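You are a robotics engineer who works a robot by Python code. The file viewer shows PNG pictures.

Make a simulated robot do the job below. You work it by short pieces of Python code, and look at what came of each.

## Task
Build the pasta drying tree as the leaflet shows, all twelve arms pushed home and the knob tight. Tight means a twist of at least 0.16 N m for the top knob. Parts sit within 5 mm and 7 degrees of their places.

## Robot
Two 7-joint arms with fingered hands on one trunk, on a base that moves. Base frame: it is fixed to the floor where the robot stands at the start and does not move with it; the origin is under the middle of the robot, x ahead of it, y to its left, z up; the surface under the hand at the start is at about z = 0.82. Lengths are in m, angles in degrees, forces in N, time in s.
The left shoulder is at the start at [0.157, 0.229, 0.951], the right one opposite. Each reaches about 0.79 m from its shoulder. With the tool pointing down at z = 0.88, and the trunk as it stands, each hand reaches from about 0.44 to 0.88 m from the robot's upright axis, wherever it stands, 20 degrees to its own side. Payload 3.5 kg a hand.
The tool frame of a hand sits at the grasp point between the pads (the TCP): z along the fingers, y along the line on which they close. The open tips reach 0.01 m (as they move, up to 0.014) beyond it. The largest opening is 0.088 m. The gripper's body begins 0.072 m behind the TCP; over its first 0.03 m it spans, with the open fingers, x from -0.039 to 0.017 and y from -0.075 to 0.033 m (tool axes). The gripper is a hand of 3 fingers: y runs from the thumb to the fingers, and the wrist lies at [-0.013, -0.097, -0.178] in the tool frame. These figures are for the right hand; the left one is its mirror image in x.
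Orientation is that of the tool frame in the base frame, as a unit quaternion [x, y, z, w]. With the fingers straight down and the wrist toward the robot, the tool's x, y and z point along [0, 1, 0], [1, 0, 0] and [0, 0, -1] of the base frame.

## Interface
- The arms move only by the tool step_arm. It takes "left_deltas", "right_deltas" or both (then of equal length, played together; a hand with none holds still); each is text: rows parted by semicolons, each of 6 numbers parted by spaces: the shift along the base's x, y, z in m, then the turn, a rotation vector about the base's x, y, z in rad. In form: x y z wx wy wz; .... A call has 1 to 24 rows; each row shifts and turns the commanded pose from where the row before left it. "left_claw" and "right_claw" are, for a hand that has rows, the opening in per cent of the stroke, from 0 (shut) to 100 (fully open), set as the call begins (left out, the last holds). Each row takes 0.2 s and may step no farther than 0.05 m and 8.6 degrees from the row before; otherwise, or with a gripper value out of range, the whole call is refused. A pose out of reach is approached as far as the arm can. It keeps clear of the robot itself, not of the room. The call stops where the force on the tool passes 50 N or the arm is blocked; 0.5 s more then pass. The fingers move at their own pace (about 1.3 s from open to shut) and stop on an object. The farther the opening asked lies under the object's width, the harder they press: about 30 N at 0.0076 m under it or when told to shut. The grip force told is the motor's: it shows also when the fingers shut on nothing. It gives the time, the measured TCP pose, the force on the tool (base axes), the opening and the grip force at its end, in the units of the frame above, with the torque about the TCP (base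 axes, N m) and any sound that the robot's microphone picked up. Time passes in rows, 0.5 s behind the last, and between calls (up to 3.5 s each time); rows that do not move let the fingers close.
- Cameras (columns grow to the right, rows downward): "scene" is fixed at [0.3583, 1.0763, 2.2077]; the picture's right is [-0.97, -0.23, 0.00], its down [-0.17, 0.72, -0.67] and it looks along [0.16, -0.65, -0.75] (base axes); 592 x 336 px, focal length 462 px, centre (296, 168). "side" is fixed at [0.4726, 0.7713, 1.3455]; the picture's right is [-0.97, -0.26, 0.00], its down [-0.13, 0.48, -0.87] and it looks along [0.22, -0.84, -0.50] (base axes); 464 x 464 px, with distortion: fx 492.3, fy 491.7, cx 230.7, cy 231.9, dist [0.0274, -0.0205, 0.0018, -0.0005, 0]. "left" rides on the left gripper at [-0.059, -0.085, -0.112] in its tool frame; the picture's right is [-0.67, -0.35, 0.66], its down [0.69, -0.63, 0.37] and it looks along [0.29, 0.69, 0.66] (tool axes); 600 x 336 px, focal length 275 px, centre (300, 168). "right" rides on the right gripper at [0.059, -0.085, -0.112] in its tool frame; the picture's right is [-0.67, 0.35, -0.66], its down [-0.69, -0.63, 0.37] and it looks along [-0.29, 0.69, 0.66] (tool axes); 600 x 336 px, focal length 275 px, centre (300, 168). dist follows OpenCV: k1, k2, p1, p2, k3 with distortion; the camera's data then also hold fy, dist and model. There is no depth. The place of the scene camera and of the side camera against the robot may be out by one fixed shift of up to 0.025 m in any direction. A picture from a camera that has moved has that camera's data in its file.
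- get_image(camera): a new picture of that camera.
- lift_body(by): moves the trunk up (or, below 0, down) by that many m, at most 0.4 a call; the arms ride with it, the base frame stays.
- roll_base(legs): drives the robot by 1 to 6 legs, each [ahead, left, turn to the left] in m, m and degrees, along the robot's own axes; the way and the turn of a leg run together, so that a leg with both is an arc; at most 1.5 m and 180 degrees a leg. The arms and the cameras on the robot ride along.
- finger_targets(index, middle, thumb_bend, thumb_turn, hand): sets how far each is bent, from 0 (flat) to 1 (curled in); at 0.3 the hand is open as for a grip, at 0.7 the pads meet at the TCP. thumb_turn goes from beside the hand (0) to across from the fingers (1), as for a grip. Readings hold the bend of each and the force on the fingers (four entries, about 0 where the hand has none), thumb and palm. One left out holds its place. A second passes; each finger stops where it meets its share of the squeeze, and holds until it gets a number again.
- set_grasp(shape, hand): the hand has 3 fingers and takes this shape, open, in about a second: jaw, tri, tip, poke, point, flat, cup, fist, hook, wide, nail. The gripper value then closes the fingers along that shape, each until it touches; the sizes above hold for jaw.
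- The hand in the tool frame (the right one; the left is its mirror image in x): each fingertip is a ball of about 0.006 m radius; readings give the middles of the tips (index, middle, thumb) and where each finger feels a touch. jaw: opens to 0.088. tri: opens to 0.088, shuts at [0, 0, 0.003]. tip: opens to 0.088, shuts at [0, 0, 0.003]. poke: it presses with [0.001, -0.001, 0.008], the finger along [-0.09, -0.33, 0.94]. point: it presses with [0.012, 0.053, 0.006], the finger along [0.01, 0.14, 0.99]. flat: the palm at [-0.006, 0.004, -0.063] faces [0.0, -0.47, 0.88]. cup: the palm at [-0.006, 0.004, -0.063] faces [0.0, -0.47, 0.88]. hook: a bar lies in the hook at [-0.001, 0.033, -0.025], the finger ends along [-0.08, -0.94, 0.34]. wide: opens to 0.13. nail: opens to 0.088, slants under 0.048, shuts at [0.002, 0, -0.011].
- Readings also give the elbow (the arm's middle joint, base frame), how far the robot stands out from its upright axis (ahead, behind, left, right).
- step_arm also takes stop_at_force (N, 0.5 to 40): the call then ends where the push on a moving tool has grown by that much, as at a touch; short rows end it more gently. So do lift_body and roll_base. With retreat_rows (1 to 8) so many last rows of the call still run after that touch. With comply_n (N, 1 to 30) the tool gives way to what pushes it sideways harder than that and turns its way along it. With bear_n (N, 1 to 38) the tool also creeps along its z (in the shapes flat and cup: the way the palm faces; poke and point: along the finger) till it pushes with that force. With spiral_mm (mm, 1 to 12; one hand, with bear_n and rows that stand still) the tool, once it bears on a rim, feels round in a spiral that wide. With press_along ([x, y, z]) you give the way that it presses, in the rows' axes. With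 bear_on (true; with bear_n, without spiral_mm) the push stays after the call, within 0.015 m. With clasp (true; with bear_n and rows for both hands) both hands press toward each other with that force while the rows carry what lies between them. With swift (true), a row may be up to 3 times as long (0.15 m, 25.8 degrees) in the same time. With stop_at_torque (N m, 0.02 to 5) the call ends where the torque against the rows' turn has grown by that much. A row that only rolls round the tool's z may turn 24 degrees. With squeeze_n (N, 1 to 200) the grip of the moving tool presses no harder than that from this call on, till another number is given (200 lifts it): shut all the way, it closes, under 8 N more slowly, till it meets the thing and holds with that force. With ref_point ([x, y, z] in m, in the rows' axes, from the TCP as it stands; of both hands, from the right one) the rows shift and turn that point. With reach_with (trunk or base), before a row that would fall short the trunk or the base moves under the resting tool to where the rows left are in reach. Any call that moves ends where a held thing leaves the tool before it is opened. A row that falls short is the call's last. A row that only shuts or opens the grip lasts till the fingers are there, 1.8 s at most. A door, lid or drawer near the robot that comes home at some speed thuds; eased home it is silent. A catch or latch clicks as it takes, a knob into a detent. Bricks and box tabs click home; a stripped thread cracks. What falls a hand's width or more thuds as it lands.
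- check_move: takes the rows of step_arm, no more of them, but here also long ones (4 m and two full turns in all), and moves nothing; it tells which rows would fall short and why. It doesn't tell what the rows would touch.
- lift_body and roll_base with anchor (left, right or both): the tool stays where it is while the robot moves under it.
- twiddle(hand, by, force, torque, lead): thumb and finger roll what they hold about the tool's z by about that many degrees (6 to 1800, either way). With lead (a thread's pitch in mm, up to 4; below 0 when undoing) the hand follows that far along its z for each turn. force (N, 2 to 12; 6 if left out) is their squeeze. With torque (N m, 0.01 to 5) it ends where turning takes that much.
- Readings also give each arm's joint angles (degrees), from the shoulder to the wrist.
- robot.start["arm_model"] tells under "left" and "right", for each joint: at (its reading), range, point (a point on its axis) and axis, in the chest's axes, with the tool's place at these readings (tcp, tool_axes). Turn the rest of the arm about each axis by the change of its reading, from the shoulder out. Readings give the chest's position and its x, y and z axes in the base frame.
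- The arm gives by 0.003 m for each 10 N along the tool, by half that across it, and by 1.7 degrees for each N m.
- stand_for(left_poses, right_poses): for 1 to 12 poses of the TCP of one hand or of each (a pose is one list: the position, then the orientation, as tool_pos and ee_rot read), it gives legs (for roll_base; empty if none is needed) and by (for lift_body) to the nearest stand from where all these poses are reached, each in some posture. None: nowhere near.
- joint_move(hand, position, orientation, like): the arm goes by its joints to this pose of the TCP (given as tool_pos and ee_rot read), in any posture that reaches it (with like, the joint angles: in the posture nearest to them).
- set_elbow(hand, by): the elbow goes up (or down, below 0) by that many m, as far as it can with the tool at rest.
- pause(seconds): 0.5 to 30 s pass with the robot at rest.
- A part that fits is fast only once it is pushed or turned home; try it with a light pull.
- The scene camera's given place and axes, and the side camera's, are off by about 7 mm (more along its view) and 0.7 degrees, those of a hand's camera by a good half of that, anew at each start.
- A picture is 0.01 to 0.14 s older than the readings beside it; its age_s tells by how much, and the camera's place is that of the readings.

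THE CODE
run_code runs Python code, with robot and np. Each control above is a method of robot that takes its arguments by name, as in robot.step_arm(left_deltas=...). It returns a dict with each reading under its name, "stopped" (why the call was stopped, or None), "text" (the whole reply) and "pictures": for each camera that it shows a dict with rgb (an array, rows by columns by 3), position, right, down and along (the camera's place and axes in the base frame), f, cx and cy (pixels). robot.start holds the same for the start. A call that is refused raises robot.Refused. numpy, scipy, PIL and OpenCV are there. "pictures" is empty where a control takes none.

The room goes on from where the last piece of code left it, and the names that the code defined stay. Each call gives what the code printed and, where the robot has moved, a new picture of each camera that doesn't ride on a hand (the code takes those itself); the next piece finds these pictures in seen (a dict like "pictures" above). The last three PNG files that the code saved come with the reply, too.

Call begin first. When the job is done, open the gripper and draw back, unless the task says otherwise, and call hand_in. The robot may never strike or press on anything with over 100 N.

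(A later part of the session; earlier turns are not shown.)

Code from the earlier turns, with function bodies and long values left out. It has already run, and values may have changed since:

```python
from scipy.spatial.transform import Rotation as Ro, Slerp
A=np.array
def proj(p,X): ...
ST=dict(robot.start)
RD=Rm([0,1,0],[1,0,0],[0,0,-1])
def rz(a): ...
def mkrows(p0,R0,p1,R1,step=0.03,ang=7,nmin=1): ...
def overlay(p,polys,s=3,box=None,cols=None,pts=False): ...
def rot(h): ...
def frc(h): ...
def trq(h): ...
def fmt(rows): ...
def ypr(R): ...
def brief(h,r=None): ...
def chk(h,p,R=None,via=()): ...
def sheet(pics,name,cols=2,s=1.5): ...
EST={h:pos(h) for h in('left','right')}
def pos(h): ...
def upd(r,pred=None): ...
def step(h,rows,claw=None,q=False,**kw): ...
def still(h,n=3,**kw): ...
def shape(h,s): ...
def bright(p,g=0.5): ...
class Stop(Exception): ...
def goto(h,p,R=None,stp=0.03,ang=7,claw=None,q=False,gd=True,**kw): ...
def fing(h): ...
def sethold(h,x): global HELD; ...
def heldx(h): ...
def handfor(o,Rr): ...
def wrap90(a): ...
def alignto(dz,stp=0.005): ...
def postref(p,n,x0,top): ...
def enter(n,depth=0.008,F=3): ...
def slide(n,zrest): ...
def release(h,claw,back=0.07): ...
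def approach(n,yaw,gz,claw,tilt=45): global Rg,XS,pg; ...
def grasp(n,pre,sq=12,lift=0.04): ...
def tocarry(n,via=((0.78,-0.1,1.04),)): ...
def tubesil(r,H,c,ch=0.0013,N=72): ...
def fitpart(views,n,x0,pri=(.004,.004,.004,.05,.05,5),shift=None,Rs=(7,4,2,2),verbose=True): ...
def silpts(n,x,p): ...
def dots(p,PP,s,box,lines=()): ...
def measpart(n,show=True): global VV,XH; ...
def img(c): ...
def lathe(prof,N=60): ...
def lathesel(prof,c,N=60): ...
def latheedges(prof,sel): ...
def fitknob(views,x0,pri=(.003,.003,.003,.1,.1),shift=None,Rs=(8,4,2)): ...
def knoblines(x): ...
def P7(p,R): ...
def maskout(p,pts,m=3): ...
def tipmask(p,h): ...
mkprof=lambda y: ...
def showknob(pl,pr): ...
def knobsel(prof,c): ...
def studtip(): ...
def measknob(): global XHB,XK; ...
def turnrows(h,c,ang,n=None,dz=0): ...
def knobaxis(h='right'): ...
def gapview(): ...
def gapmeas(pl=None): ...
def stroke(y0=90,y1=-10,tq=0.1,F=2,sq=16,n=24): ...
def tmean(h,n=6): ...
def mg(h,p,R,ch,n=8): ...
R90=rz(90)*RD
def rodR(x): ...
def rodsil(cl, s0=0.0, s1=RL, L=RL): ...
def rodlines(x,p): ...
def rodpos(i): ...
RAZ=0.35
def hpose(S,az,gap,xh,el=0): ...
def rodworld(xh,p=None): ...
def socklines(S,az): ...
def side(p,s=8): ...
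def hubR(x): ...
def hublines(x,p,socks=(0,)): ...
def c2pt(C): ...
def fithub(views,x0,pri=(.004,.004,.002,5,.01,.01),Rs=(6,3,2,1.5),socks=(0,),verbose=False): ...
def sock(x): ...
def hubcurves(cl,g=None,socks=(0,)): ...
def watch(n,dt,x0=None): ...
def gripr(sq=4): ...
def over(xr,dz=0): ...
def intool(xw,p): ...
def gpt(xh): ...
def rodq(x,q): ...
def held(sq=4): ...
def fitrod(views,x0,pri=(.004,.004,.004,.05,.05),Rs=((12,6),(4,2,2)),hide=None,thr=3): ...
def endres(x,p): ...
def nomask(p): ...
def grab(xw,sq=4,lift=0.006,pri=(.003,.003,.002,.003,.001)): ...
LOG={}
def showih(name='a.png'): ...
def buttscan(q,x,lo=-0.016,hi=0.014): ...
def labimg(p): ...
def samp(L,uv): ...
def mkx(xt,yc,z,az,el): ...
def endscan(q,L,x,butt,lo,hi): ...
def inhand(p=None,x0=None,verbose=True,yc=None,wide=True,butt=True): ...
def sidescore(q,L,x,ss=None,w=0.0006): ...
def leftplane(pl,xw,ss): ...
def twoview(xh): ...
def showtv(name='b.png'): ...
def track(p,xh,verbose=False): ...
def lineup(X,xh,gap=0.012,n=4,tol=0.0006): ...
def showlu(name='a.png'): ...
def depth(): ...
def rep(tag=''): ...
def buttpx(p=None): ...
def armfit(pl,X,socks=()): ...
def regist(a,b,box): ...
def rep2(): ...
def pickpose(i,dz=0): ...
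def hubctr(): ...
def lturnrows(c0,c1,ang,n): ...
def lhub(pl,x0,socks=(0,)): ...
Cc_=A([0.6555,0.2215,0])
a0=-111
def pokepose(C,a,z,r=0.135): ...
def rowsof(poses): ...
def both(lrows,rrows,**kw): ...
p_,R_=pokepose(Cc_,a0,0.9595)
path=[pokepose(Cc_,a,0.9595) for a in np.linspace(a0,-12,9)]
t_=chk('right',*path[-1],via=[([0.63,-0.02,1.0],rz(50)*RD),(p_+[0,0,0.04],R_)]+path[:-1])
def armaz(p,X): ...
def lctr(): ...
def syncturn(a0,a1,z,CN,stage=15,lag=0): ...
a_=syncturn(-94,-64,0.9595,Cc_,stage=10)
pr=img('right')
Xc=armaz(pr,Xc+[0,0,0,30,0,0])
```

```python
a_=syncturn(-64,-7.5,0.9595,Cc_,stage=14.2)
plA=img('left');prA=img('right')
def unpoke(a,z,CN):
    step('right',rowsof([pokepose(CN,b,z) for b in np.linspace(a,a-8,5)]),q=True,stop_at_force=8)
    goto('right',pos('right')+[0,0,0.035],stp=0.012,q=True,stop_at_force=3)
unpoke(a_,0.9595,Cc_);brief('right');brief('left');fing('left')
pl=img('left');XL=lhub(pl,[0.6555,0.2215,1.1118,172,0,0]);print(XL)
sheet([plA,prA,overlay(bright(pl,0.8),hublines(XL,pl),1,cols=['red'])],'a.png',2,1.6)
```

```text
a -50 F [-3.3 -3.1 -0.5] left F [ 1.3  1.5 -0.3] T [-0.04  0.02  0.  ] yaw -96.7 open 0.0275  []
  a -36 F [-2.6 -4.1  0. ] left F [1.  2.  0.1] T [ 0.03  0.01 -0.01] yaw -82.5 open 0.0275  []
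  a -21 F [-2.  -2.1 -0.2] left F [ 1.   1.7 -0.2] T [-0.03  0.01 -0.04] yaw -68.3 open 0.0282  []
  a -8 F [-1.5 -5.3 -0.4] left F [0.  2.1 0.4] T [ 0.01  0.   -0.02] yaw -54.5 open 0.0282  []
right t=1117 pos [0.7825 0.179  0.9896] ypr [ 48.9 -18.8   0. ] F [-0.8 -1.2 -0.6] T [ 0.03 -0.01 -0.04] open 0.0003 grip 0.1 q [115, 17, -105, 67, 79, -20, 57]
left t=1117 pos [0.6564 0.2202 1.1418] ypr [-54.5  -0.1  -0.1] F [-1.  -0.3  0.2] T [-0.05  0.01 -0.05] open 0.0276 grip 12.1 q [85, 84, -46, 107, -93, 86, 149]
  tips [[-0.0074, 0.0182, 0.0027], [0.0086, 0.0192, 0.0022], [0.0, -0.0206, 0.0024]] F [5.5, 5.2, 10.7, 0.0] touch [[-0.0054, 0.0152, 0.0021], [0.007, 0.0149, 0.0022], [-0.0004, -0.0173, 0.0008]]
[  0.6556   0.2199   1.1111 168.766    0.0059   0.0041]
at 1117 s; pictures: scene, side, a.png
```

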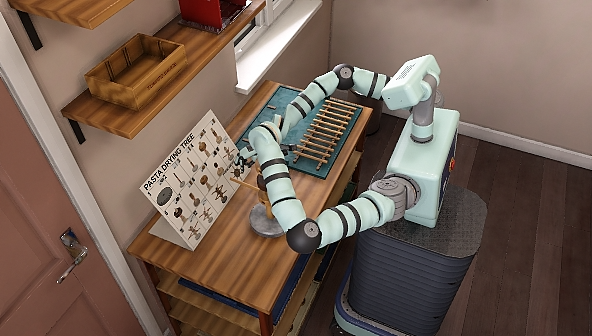

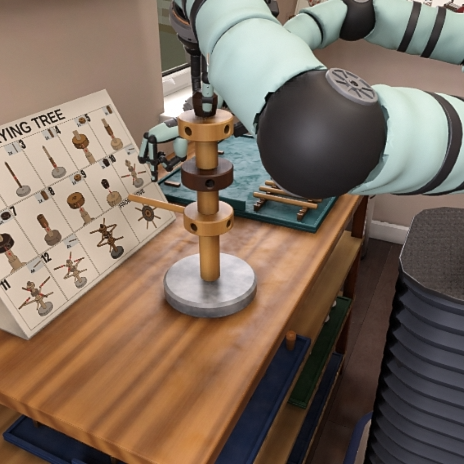

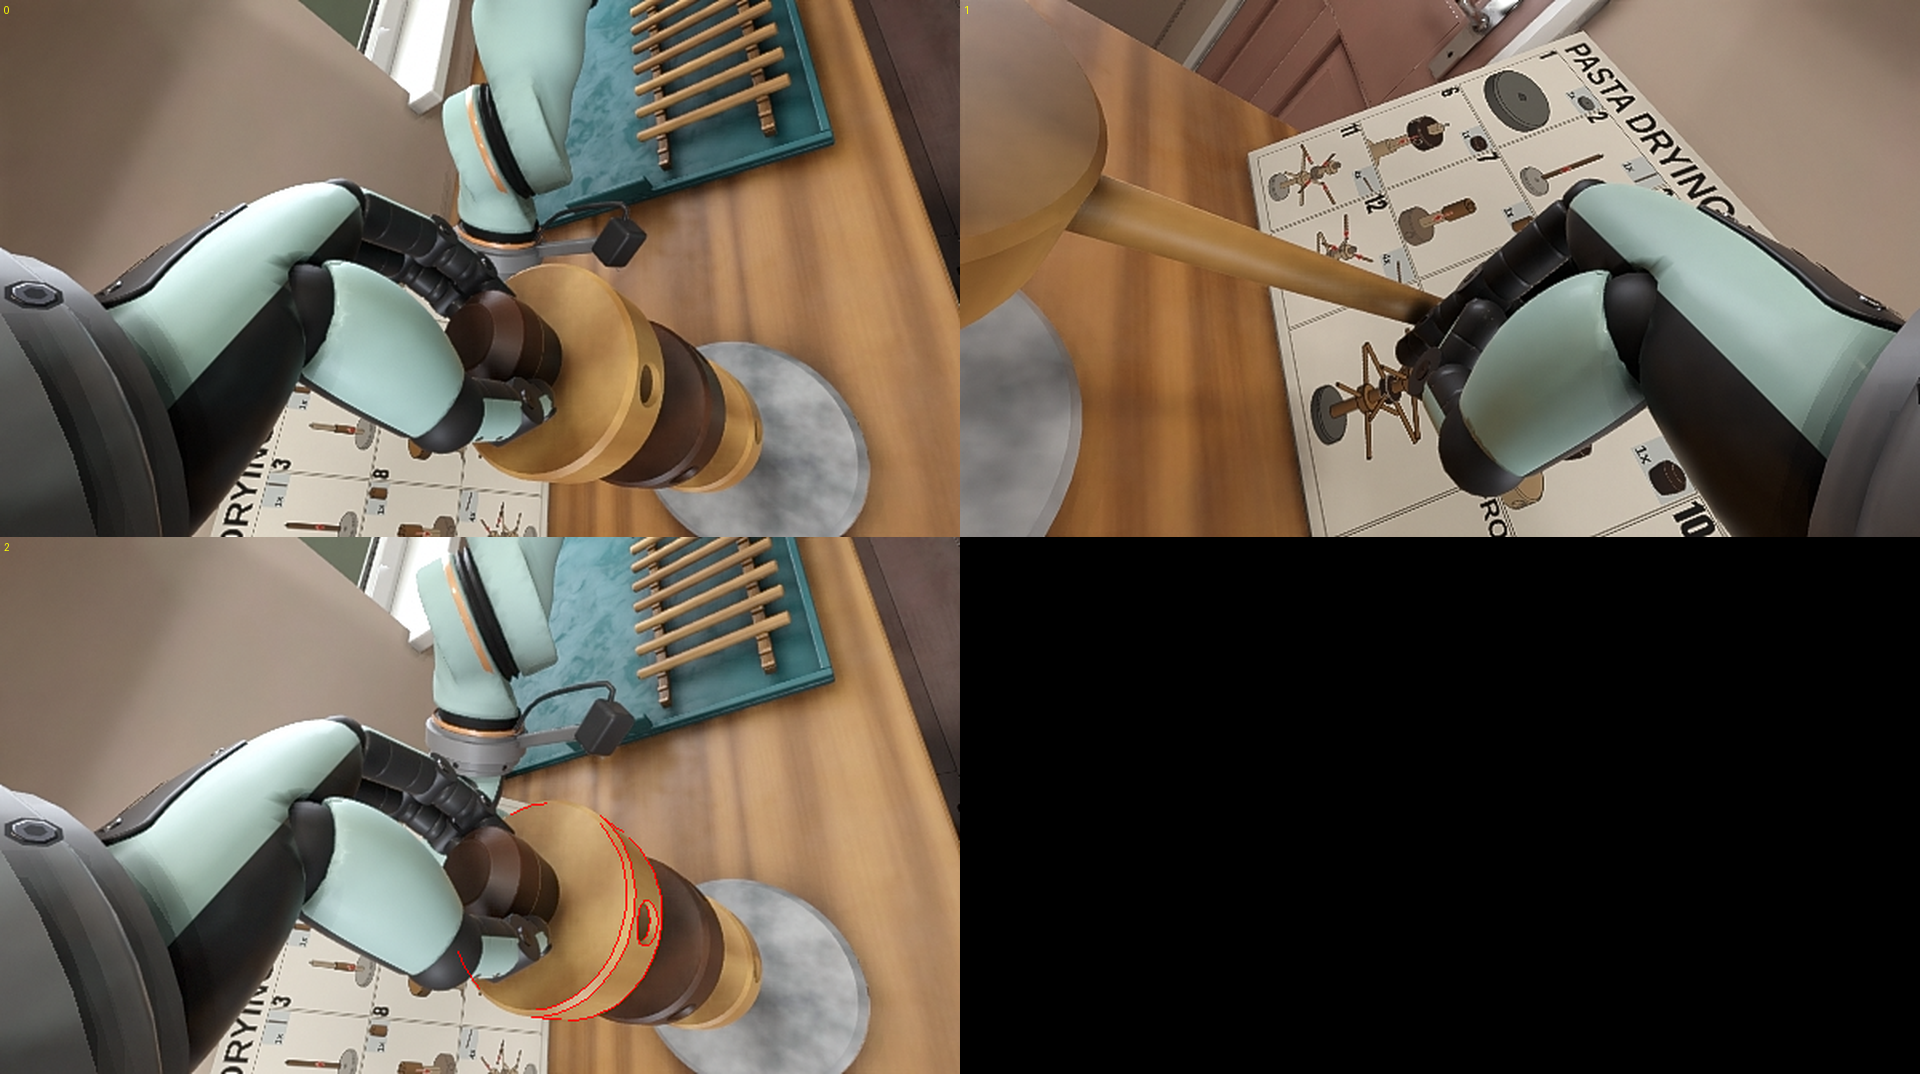

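```python
def gochk(h,wps,stp=0.03,**kw):
    t_=chk(h,*wps[-1],via=wps[:-1])
    if 'every row' not in t_: print(t_);raise Stop('reach')
    for w_ in wps: goto(h,*w_,stp=stp,q=True,**kw)
def pick(i):
    xw=np.r_[rodpos(i)+[0,0.0008,-0.001],np.radians(RAZ),0]
    p_,R_=over(xw,0.07);gochk('right',[(p_,R_)])
    if ST['right_shape']!='tri': shape('right','tri')
    still('right',3,claw=26,q=True)
    p_,R_=over(xw,0.022);gochk('right',[(p_,R_)],stp=0.02,stop_at_force=4)
    p=nomask(img('right'));x_=fitrod([p],xw,pri=(.003,.003,.0004,.003,.001),hide=(0.06,0.135),Rs=((8,5),(3,2,2)));print('  rod',i,'off mm',((x_[:3]-xw[:3])*1000).round(1),np.degrees(x_[3]).round(2),endres(x_,p))
    if np.abs(x_[:3]-xw[:3]).max()>0.004: raise Stop('rod moved')
    x_[2]=xw[2];p_,R_=over(x_,0);r=goto('right',p_,R_,stp=0.005,stop_at_force=2.5,q=True)
    if r['stopped']: raise Stop('touch')
    for k in range(3):
        try: xh,q=grab(x_,sq=5,lift=0.006);break
        except Stop as e:
            print('  retry:',e)
            if k==2 or 'expected' in str(e): raise
    upd(robot.pause(seconds=1.5));xh2,q=inhand(None,xh,yc=gpt(xh)[1],wide=False)
    if not held(5) or np.linalg.norm(xh2[:3]-xh[:3])>0.003 or not 0.0026<gpt(xh2)[2]<0.006: raise Stop('unsteady')
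    return xh2
def present(xh):
    goto('right',pos('right')+[0,0,0.022],stp=0.011,q=True,stop_at_force=4)
    gochk('right',[([0.645,0.02,0.875],R90)],stp=0.025)
    if not held(5): raise Stop('hold lost')
    xh,q_=inhand(None,xh,yc=gpt(xh)[1],verbose=False);return twoview(xh)
gochk('right',[([0.74,0.04,1.0],rz(60)*RD*Ro.from_euler('x',-10,degrees=True))])
try:
    xh=pick(1);xh=present(xh);showtv()
finally: showih()
```

```text
rod 1 off mm [-0.8 -0.9  0.4] 0.41 [0.14, 0.08]
  before closing: off (x,y,z) mm [-0.6 -0.  -1.3] ends [0.2, 0.17]
  before closing: off (x,y,z) mm [ 0.3 -0.3 -0.1] ends [0.17, 0.17]
  tips [[0.0079, 0.0082, 0.0045], [-0.0073, 0.0095, 0.0028], [0.0008, -0.0123, 0.0024]] F [4.0, 1.5, 5.0, 0.0] touch [[0.0083, 0.004, 0.0032], [-0.0079, 0.0042, 0.0028], [-0.0001, -0.0072, 0.003]]
in hand: tip [75.  -4.3  4.4] grip yz [-0.8  3.6] az,el -2.64 -0.57 ends [0.14, 0.19] scores 33.4 18.3 12.1
in hand: tip [75.  -4.3  4.4] grip yz [-0.8  3.6] az,el -2.66 -0.58 ends [0.17, 0.21] scores 33.5 17.9 12.4
  two views: yc -0.84 -> -0.61 mm left offs [-1.  -2.1] score 20 slope -1.64 deg/mm
in hand: tip [75.4 -3.3  5.2] grip yz [-0.6  4. ] az,el -2.05 -0.91 ends [0.06, 0.11] scores 19.8 5.9 2.8
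at 1137 s; pictures: scene, side, b.png, a.png
```

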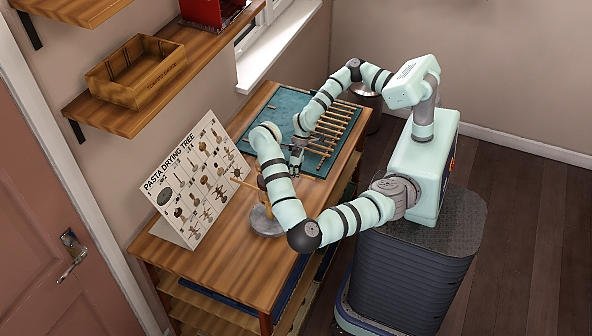

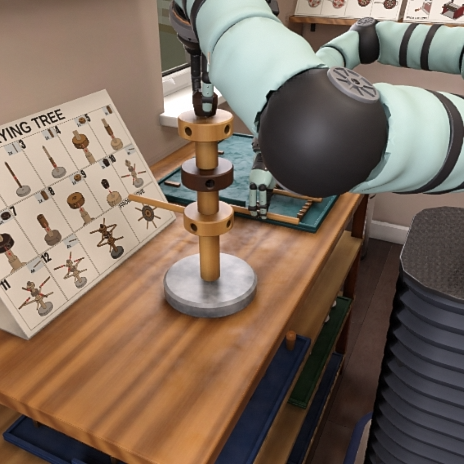

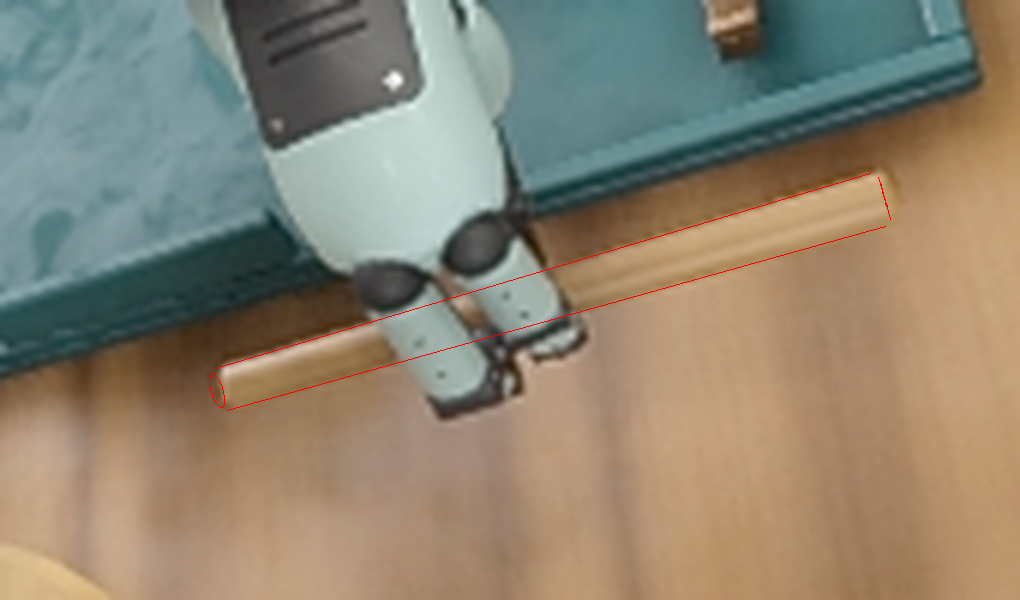

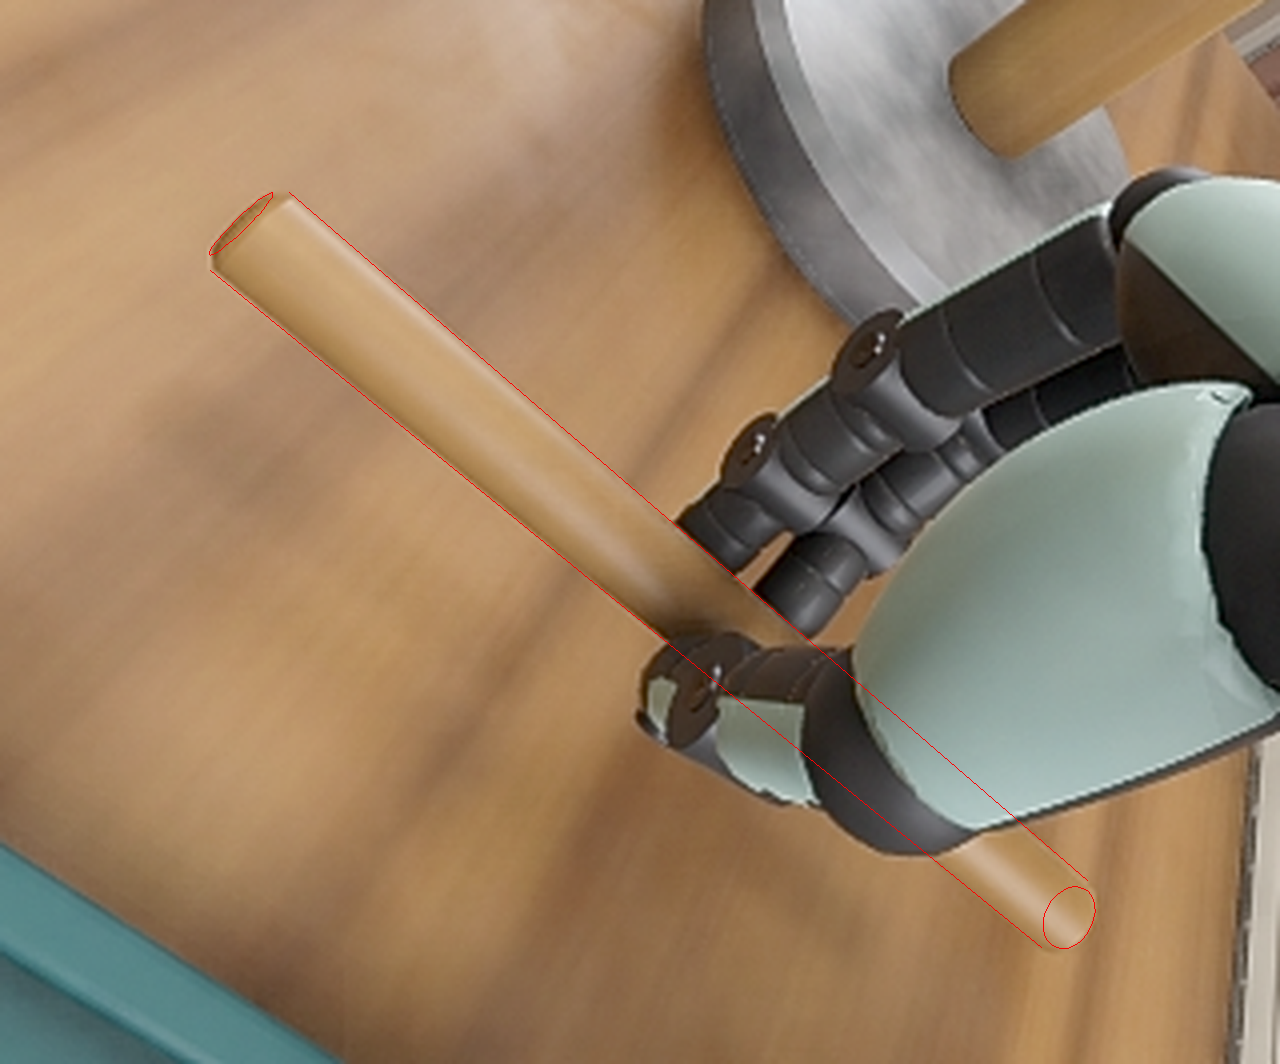

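```python
def heard(): return [l for l in ST['text'].split('\n') if 'heard' in l]
def approach(xh,X):
    p_,R_=hpose(sock(X),X[3],0.028,xh);dO=rz(X[3]).apply([1,0,0])
    w1=(np.r_[(p_+dO*0.035)[:2],0.88],R_);w2=(p_+dO*0.02,R_)
    t_=chk('right',p_,R_,via=[w1,w2])
    if 'every row' not in t_: print(t_);raise Stop('reach')
    goto('right',*w1,stp=0.02,ang=6,q=True)
    if not held(5): raise Stop('hold lost')
    goto('right',*w2,stp=0.025,q=True);goto('right',p_,R_,stp=0.012,stop_at_force=3,q=True)
    p=img('right');xh=track(p,xh);p2=maskout(p,np.concatenate(rodlines(rodworld(xh,p),p)),2)
    X2=fithub([p2],X,pri=(.004,.004,.0005,5,.003,.003),Rs=(10,6,3,2,1.5));LOG['lu']=(X2,xh,p2);print('  hub',X2[:4],'moved',((X2-X)[:3]*1000).round(1),round(X2[3]-X[3],1))
    if np.abs(X2[:3]-X[:3]).max()>0.006 or abs(X2[3]-X[3])>6: raise Stop('hub not where expected')
    p_,R_=hpose(sock(X2),X2[3],0.012,xh);goto('right',p_,R_,stp=0.006,ang=2,stop_at_force=3,q=True)
    return lineup(X2,xh,n=3,tol=0.0009)
def insert(X,xh,e):
    dI=-hubR(X).apply([1,0,0]);P00=pos('right').copy();gap0=e[0]
    dep=lambda:(pos('right')-P00)@dI-gap0
    fax=lambda:-frc('right')@dI
    def rp(tag): print('  %s depth %.1f Fax %.1f'%(tag,1000*dep(),fax()),'F',frc('right').round(1),'left',frc('left').round(1),[ST['right_finger forces'][k] for k in(0,1,4)],heard())
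    if np.hypot(*e[1:])>0.0016: raise Stop('not lined up')
    side=-hubR(X).apply([0,e[1],e[2]]);n=int(round((gap0+0.007)/0.0015))
    rows=[np.r_[dI*(gap0+0.007)/n+(side*0.7/3 if k<3 else 0),0,0,0] for k in range(n)]
    r=step('right',rows+[np.zeros(6)]*2,stop_at_force=2.2,q=True);rp('in');LOG['in']=img('right')
    if r['stopped'] or fax()>1.6:
        step('right',[np.r_[-dI*0.003,0,0,0]]*4,q=True);raise Stop('missed')
    r=step('right',[np.r_[dI*0.002,0,0,0]]*7+[np.zeros(6)]*2,stop_at_force=3,q=True);rp('slide')
    for k in range(6):
        if fax()>2.2 and dep()>0.0235: break
        step('right',[np.r_[dI*0.001,0,0,0]]*2+[np.zeros(6)]*2,q=True);rp('push')
        if dep()>0.0275: break
    d1=dep()
    for k in range(3):
        step('right',[np.r_[-dI*0.001,0,0,0]]*2+[np.zeros(6)]*2,q=True);rp('pull')
        if fax()<-1.8: break
    fast=fax()<-1.5
    if not fast: step('right',[np.r_[dI*0.001,0,0,0]]*6,q=True);rp('push again')
    still('right',2,claw=45,q=True);print('  fast:',fast);return fast
def press(X,F=12,r0=0.1923):
    dO=hubR(X).apply([1,0,0]);dO[2]=0;dO/=np.linalg.norm(dO);Rk=rz(X[3]+180)*RD;C0=X[:3].copy()
    goto('right',pos('right')+[0,0,0.025]+dO*0.01,stp=0.008,stop_at_force=3,q=True)
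    gochk('right',[(pos('right')+dO*0.05,rot('right')),(C0+dO*0.225+[0,0,0.03],Rk)]);shape('right','fist')
    gochk('right',[(C0+dO*0.215+[0,0,-0.041],Rk)],stp=0.02,stop_at_force=3)
    pl0=img('left')
    r=step('right',[np.r_[-dO*0.002,0,0,0]]*15,stop_at_force=2,q=True);out=[(round(1000*(pos('right')-C0)@dO,1),round(frc('right')@dO,1))]
    for k in range(10):
        step('right',[np.r_[-dO*0.001,0,0,0]]+[np.zeros(6)]*2,q=True);out.append((round(1000*(pos('right')-C0)@dO,1),round(frc('right')@dO,1)))
        if frc('right')@dO>F or ST['left_opening']<0.022: break
    print('  press',[(float(a),float(b)) for a,b in out],'left',frc('left').round(1),'touch',ST['right_touch'][:2],heard())
    goto('right',C0+dO*0.215+[0,0,-0.041],stp=0.005,q=True);LOG['press']=(pl0,img('left'))
Xg=A([0.6555,0.2215,0.9597,-99.5,0,0])
try:
    X,xh,e=approach(xh,Xg)
    fast=insert(X,xh,e)
finally: showlu()
```

```text
track: no-butt [73.7 -5.1  5.4] butt [73.9 -4.1  7.2] [0.51, 0.81]
  hub [  0.6564   0.2243   0.9594 -86.3891] moved [ 0.9  2.8 -0.3] 13.1
Traceback (most recent call last):
  File "code165", line 52, in <module>
    X,xh,e=approach(xh,Xg)
           ~~~~~~~~^^^^^^^
  File "code165", line 12, in approach
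    if np.abs(X2[:3]-X[:3]).max()>0.006 or abs(X2[3]-X[3])>6: raise Stop('hub not where expected')
                                                              ^^^^^^^^^^^^^^^^^^^^^^^^^^^^^^^^^^^^
Stop: hub not where expected
at 1144 s; pictures: scene, side, a.png
```

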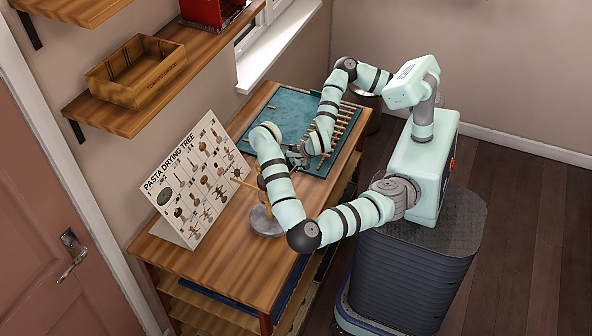

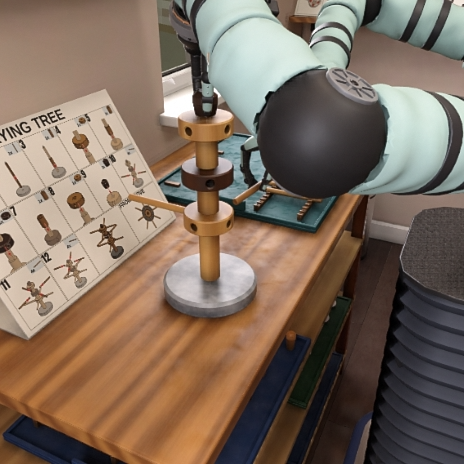

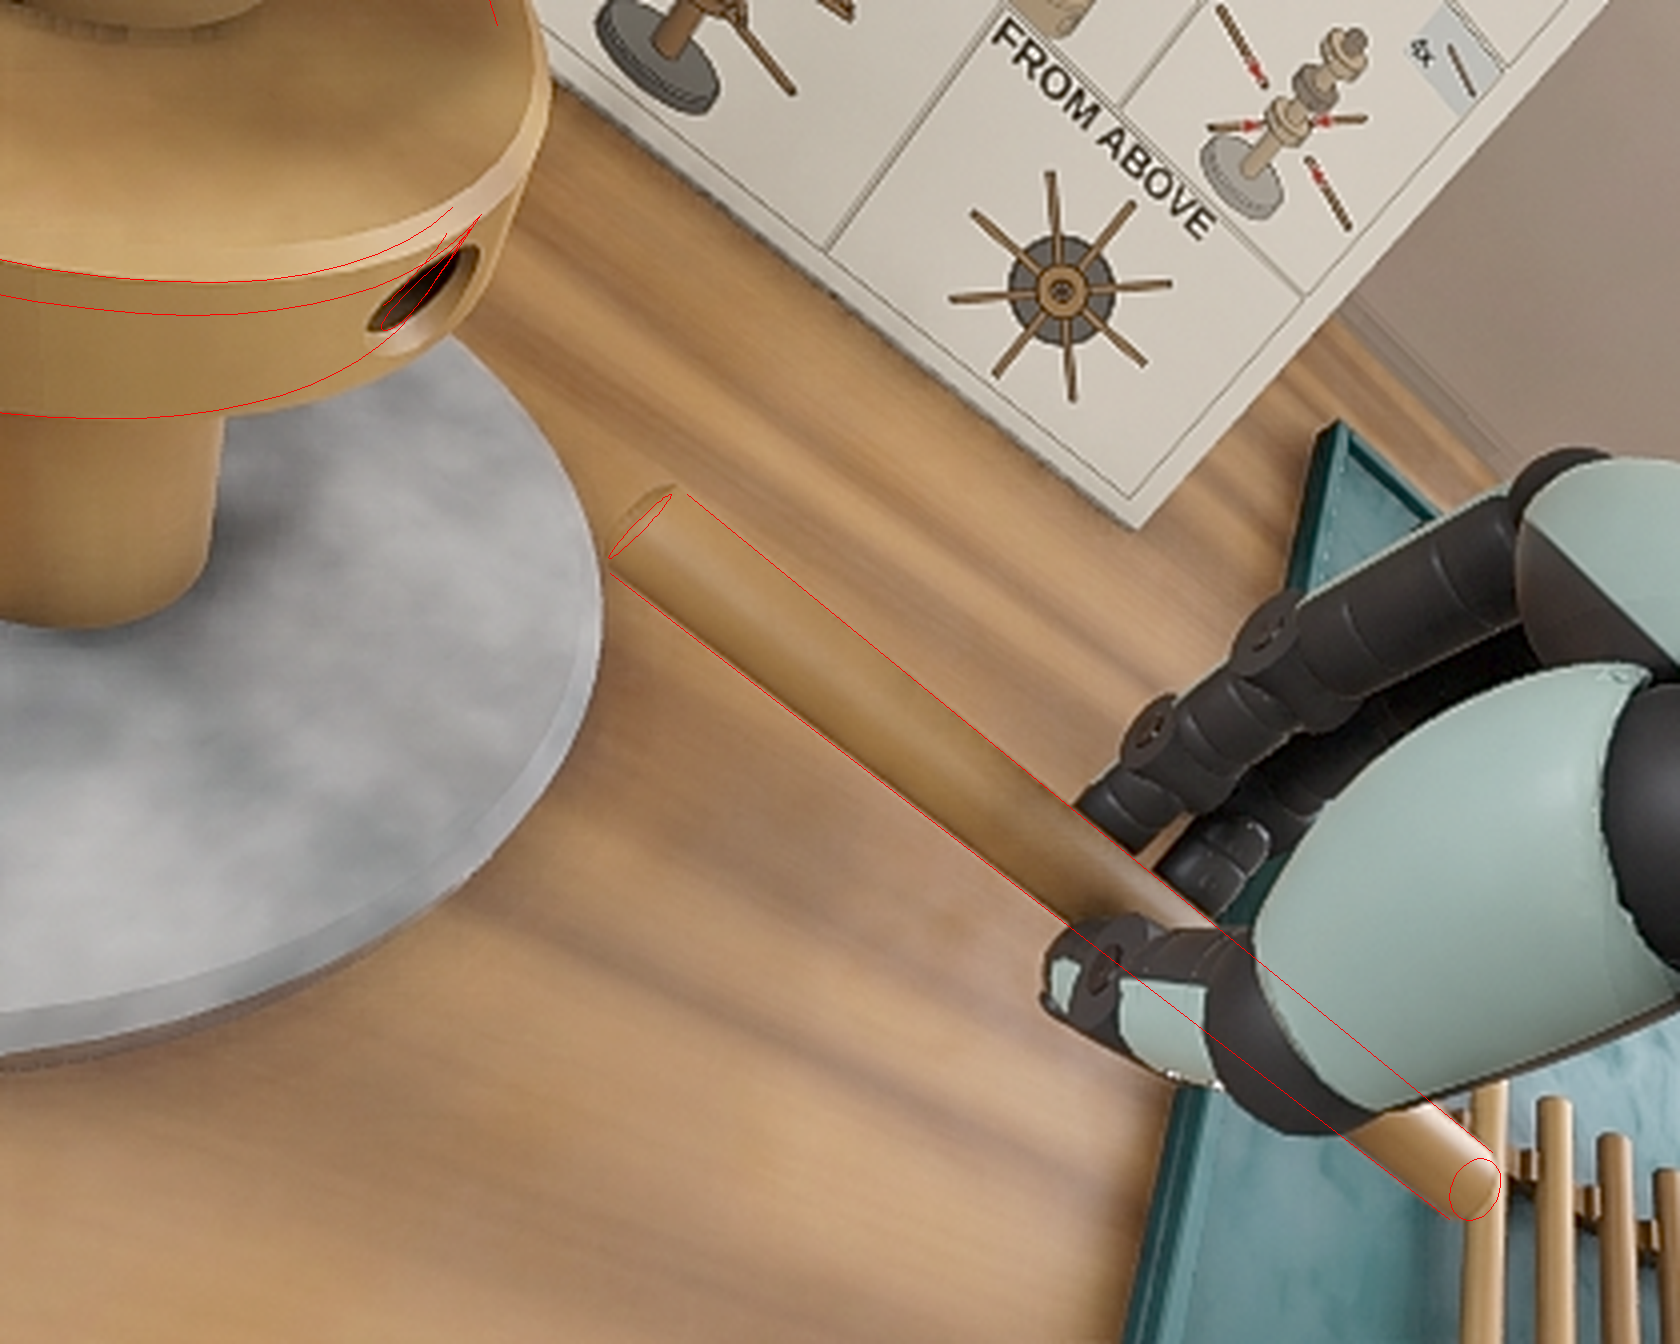

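```python
def hubscore(p,L,X,P,T):
    Rh=hubR(X);q=proj(p,X[:3]+Rh.apply(P));t=proj(p,X[:3]+Rh.apply(P+1e-4*T))-q;t/=np.linalg.norm(t,axis=1)[:,None];n=np.stack([t[:,1],-t[:,0]],1)
    ok=(q[:,0]>2)&(q[:,0]<598)&(q[:,1]>2)&(q[:,1]<334)
    if 'mask' in p: ok&=p['mask'][np.clip(q[:,1],0,335).astype(int),np.clip(q[:,0],0,599).astype(int)]>0
    return (np.sqrt(np.linalg.norm(samp(L,q+1.3*n)-samp(L,q-1.3*n),axis=1).clip(0,40))*ok).sum()/max(ok.sum(),0.5*len(ok))
def findhub(p,X,socks=(0,),du=0.006,da=9):
    L=labimg(p);X=A(X,float).copy();C=hubcurves(hubR(X).inv().apply(p['position']-X[:3]),None,socks);P,T=c2pt(C[:7])
    g=np.arange(-du,du+1e-6,0.0006);c=sorted([(hubscore(p,L,X+[a,b,0,0,0,0],P,T),a,b) for a in g for b in g])[::-1];X[:2]+=c[0][1:]
    out=[]
    for a in np.arange(-da,da+0.1,0.75):
        X1=X+[0,0,0,a,0,0];C=hubcurves(hubR(X1).inv().apply(p['position']-X1[:3]),None,socks)
        if len(C)>7: out.append((hubscore(p,L,X1,*c2pt(C[7:])),a))
    X[3]+=max(out)[1]
    X2=fithub([p],X,pri=(.002,.002,.0005,3,.003,.003),Rs=(2.5,2,2,1.5),socks=socks)
    return X2,(round(c[0][0],2),round(max(out)[0],2))
def track(p,xh,verbose=False):
    yc=gpt(xh)[1];xa,q=inhand(p,xh,False,yc=yc,wide=False,butt=False);xb,_=inhand(p,xh,False,yc=yc,wide=False,butt=True)
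    dv=np.linalg.norm(xb[1:3]-xa[1:3]);ok=endres(xb,q)[1]<0.25
    if verbose or dv>0.001: print('  track: no-butt',(xa[:3]*1000).round(1),'butt',(xb[:3]*1000).round(1),endres(xb,q))
    x=0.5*(xa+xb) if(ok and dv<0.003) else xa;LOG['xh']=x;return x
def approach2(xh,X):
    p=img('right');xh=track(p,xh);p2=maskout(p,np.concatenate(rodlines(rodworld(xh,p),p)),2)
    X2,sc=findhub(p2,X);LOG['lu']=(X2,xh,p2);print('  hub',X2[:4],'moved',((X2-X)[:3]*1000).round(1),round(X2[3]-X[3],1),sc)
    if np.abs(X2[:3]-X[:3]).max()>0.007 or abs(X2[3]-X[3])>8: raise Stop('hub not where expected')
    p_,R_=hpose(sock(X2),X2[3],0.012,xh);goto('right',p_,R_,stp=0.006,ang=2,stop_at_force=3,q=True)
    return lineup(X2,xh,n=3,tol=0.0009)
def lineup(X,xh,gap=0.012,n=4,tol=0.0006):
    for k in range(n):
        p=img('right');xh=track(p,xh)
        xw=rodworld(xh,p);Rr=rodR(xw)
        p2=maskout(p,np.concatenate(rodlines(xw,p)),2)
        X,sc=findhub(p2,X,du=0.0024,da=1.5)
        Rh=hubR(X);e=Rh.inv().apply(xw[:3]-sock(X));dd=Rh.inv().apply(Rr.apply([1,0,0]))
        print('  hub',X[:4],'tip (gap,side,up)',(e*1000).round(1),'angles',np.degrees(dd[1:]).round(1),'in hand',(xh[:3]*1000).round(1),'grip z %.1f'%(1000*gpt(xh)[2]),sc)
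        if np.hypot(*e[1:])<tol and np.hypot(*dd[1:])<0.025 and abs(e[0]-gap)<0.004 or k==n-1: break
        dR=Ro.align_vectors([Rh.apply([1,0,0])],[Rr.apply([1,0,0])])[0]
        if np.hypot(*dd[1:])<0.015: dR=Ro.identity()
        P0=p['tool']['right'][0];gain=0.9 if np.hypot(*e[1:])>0.002 else 0.65
        tip=xw[:3]+Rh.apply([0,-gain*e[1],-gain*e[2]]);P1=tip+dR.apply(P0-xw[:3])
        step('right',mkrows(P0,RD,P1,dR*RD,0.004,2),q=True,stop_at_force=3)
    LOG['lu']=(X,xh,p2);return X,xh,e
def approach(xh,X):
    p_,R_=hpose(sock(X),X[3],0.028,xh);dO=rz(X[3]).apply([1,0,0])
    w1=(np.r_[(p_+dO*0.035)[:2],0.88],R_);w2=(p_+dO*0.02,R_)
    t_=chk('right',p_,R_,via=[w1,w2])
    if 'every row' not in t_: print(t_);raise Stop('reach')
    goto('right',*w1,stp=0.02,ang=6,q=True)
    if not held(5): raise Stop('hold lost')
    goto('right',*w2,stp=0.025,q=True);goto('right',p_,R_,stp=0.012,stop_at_force=3,q=True)
    return approach2(xh,X)
fing('right')
try: X,xh,e=approach2(xh,Xg)
finally: showlu()
```

```text
tips [[0.0079, 0.0082, 0.0045], [-0.0073, 0.0095, 0.0028], [0.0002, -0.0121, 0.0023]] F [3.2, 1.9, 5.1, 0.0] touch [[0.0075, 0.0045, 0.003], [-0.0063, 0.0048, 0.0022], [-0.0013, -0.0072, 0.0029]]
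  track: no-butt [73.7 -5.1  5.4] butt [73.9 -4.1  7.2] [0.49, 0.81]
  hub [  0.6569   0.221    0.9602 -98.3227] moved [ 1.4 -0.5  0.5] 1.2 (np.float64(4.55), np.float64(5.52))
  hub [  0.6568   0.2224   0.9598 -98.026 ] tip (gap,side,up) [12.9 -0.8  0.3] angles [-0.2  0.1] in hand [75.1 -5.4  5.2] grip z 4.1 (np.float64(4.6), np.float64(5.48))
at 1146 s; pictures: scene, side, a.png
```

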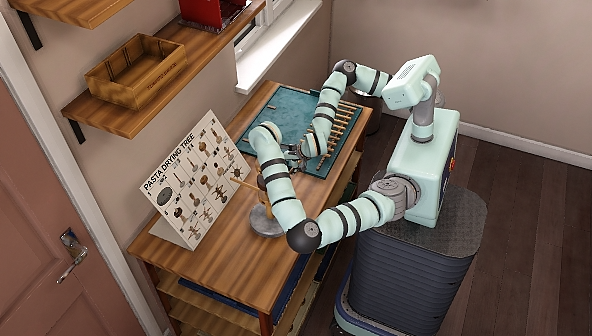

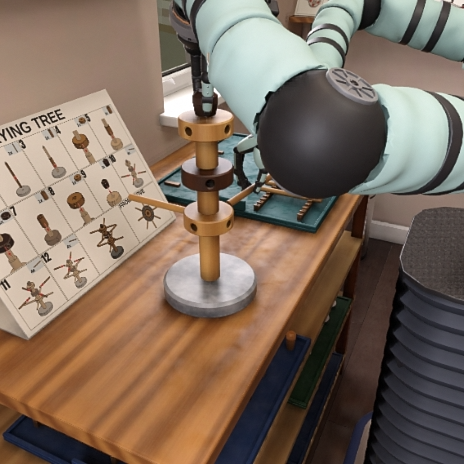

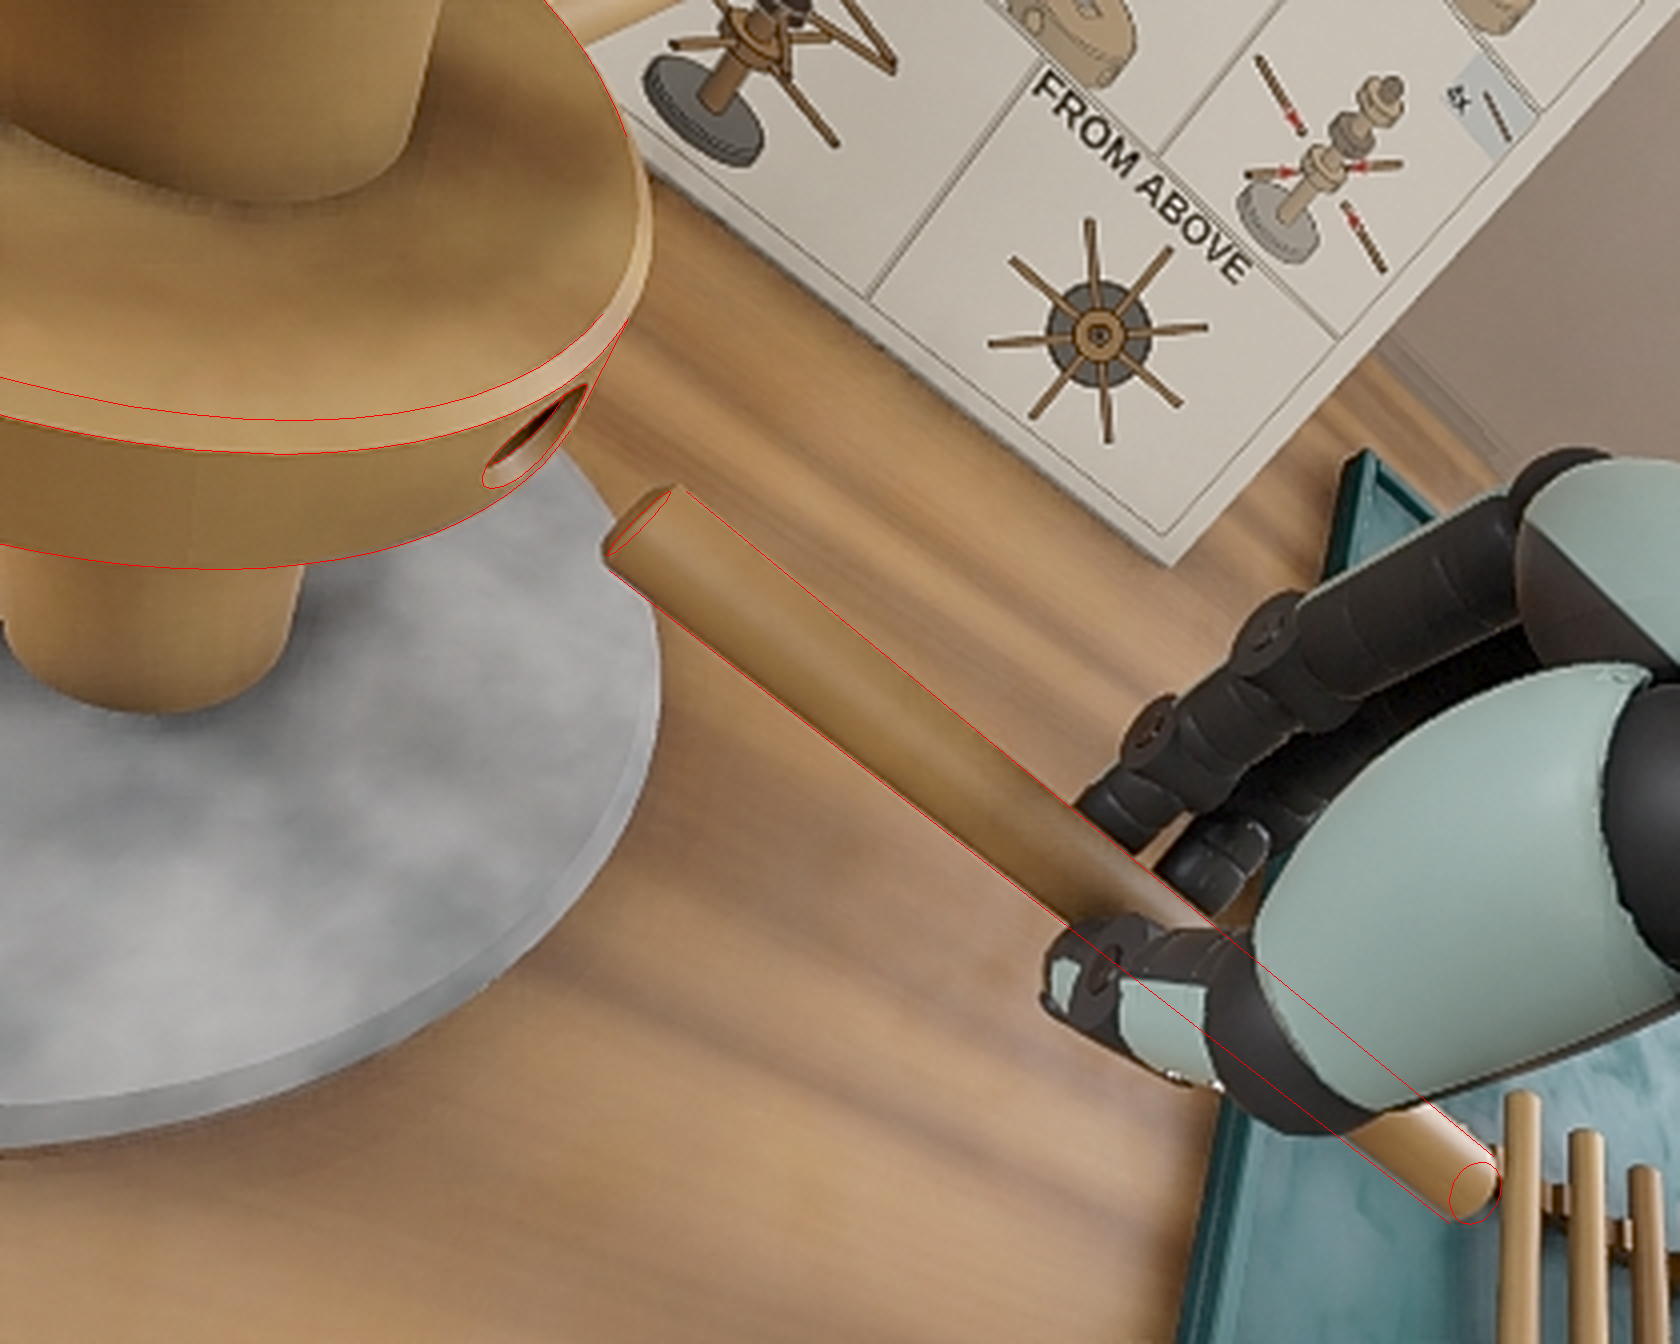

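```python
fast=insert(X,xh,e)
press(X,F=11)
sheet([LOG['in'],LOG['press'][1]],'a.png',2,1.6)
```

```text
in depth 6.6 Fax 0.1 F [-0.1 -0.1 -0.4] left [-0.4 -0.1 -0.1] [3.5, 1.6, 5.0] []
  slide depth 20.8 Fax -0.1 F [-0.   0.1 -0.7] left [-0.3 -0.4  0.6] [3.4, 1.6, 5.0] []
  push depth 22.6 Fax 1.3 F [-0.1 -1.3  0. ] left [ 0.1 -0.3  0.1] [3.5, 1.8, 5.0] []
  push depth 24.4 Fax 2.8 F [-0.8 -2.7 -0.4] left [1.2 0.4 0.1] [3.4, 1.7, 5.1] []
  pull depth 22.3 Fax 0.8 F [-0.  -0.8 -0.4] left [-0.7  0.8 -0.9] [3.4, 1.6, 5.0] []
  pull depth 20.4 Fax -0.3 F [-0.6  0.4  0.2] left [-0.2 -0.2 -0.6] [3.4, 1.6, 5.1] []
  pull depth 18.9 Fax 0.3 F [-0.6 -0.2 -0.5] left [0.1 0.3 0.7] [3.1, 1.7, 5.0] []
  push again depth 24.7 Fax 3.2 F [-0.6 -3.2 -0.8] left [ 0.2  1.6 -0.6] [3.4, 1.6, 5.2] []
  fast: False
right t=1173 pos [0.6288 0.0324 0.9192] ypr [81.9 -0.1  0. ] F [-0.1 -2.3  0.4] T [ 0.07 -0.03  0.01] open 0.0807 grip 0.1 q [85, 42, -72, 104, 101, -58, 12] STOPPED: stopped in row 13 (right hand): the force on the tool changed by as much as was asked; the commanded pose now lies on the row's line, as far along as the tool got | stops so far: 1
  press [(192.0, 2.2), (191.4, 1.8), (190.8, 6.0), (190.3, 8.2), (189.9, 12.4)] left [ 0.2  4.6 -0.4] touch [[0.0047, 0.024, -0.0367], [-0.0039, 0.0265, -0.0359]] []
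at 1178 s; pictures: scene, side, a.png
```

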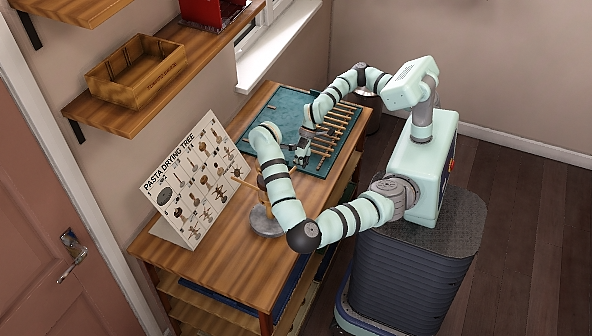

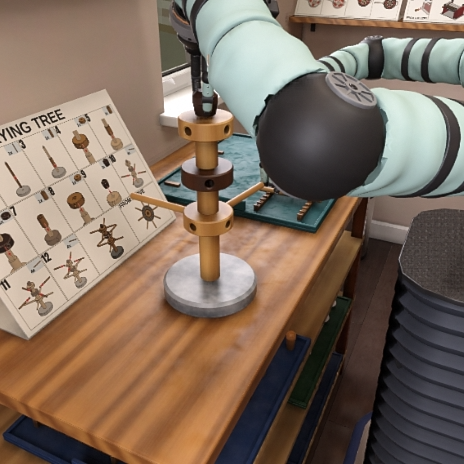

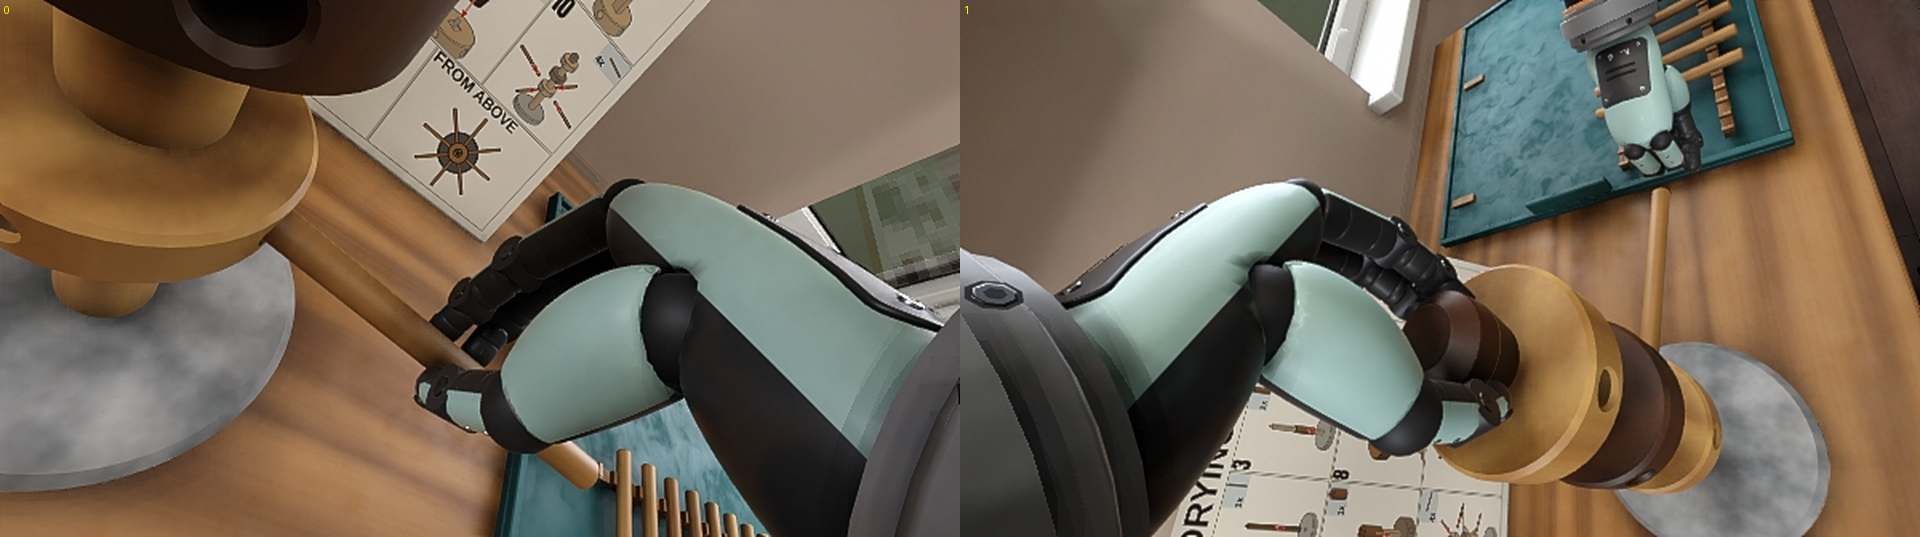

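```python
def regrip(X,r=0.11,sq=8):
    dO=hubR(X).apply([1,0,0]);dO[2]=0;dO/=np.linalg.norm(dO);R_=rz(X[3]+90)*RD;P=X[:3]+dO*r+[0,0,0.0038]
    gochk('right',[(X[:3]+dO*0.215+[0,0,0.035],rot('right')),(X[:3]+dO*0.17+[0,0,0.035],R_)]);shape('right','tri');still('right',2,claw=36,q=True)
    gochk('right',[(P+[0,0,0.025],R_),(P,R_)],stp=0.012,stop_at_force=3)
    gripr(5);still('right',2,claw=0,squeeze_n=sq,q=True);fing('right');return dO
def pulltest(dO,F=2.5,n=3):
    P0=pos('right').copy();out=[]
    for k in range(n):
        step('right',[np.r_[dO*0.00075,0,0,0]]*2+[np.zeros(6)]*2,q=True);out.append((round(float(1000*(pos('right')-P0)@dO),1),round(float(-frc('right')@dO),1)))
        if out[-1][1]>F: break
    print('  pull (mm,N)',out,heard());return out[-1][1]>F,k+1
dO=regrip(X);ok,k=pulltest(dO);print(ok)
step('right',[np.r_[-dO*0.00075,0,0,0]]*(2*k),q=True);print(frc('right'))
still('right',2,claw=45,q=True);goto('right',pos('right')+[0,0,0.03]+dO*0.01,stp=0.01,stop_at_force=3,q=True)
```

```text
tips [[0.0071, 0.0032, 0.0031], [-0.0069, 0.004, 0.0027], [-0.0002, -0.0053, 0.0006]] F [1.5, 1.2, 2.6, 0.0] touch [[0.0071, 0.0013, 0.0058], [-0.0033, 0.0014, 0.0094], [0.0013, -0.0041, 0.0059]]
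  pull (mm,N) [(1.6, 0.5), (3.1, 1.1), (4.0, 0.9)] []
False
[-0.7892 -2.2863  4.4   ]
at 1201 s; pictures: scene, side
```

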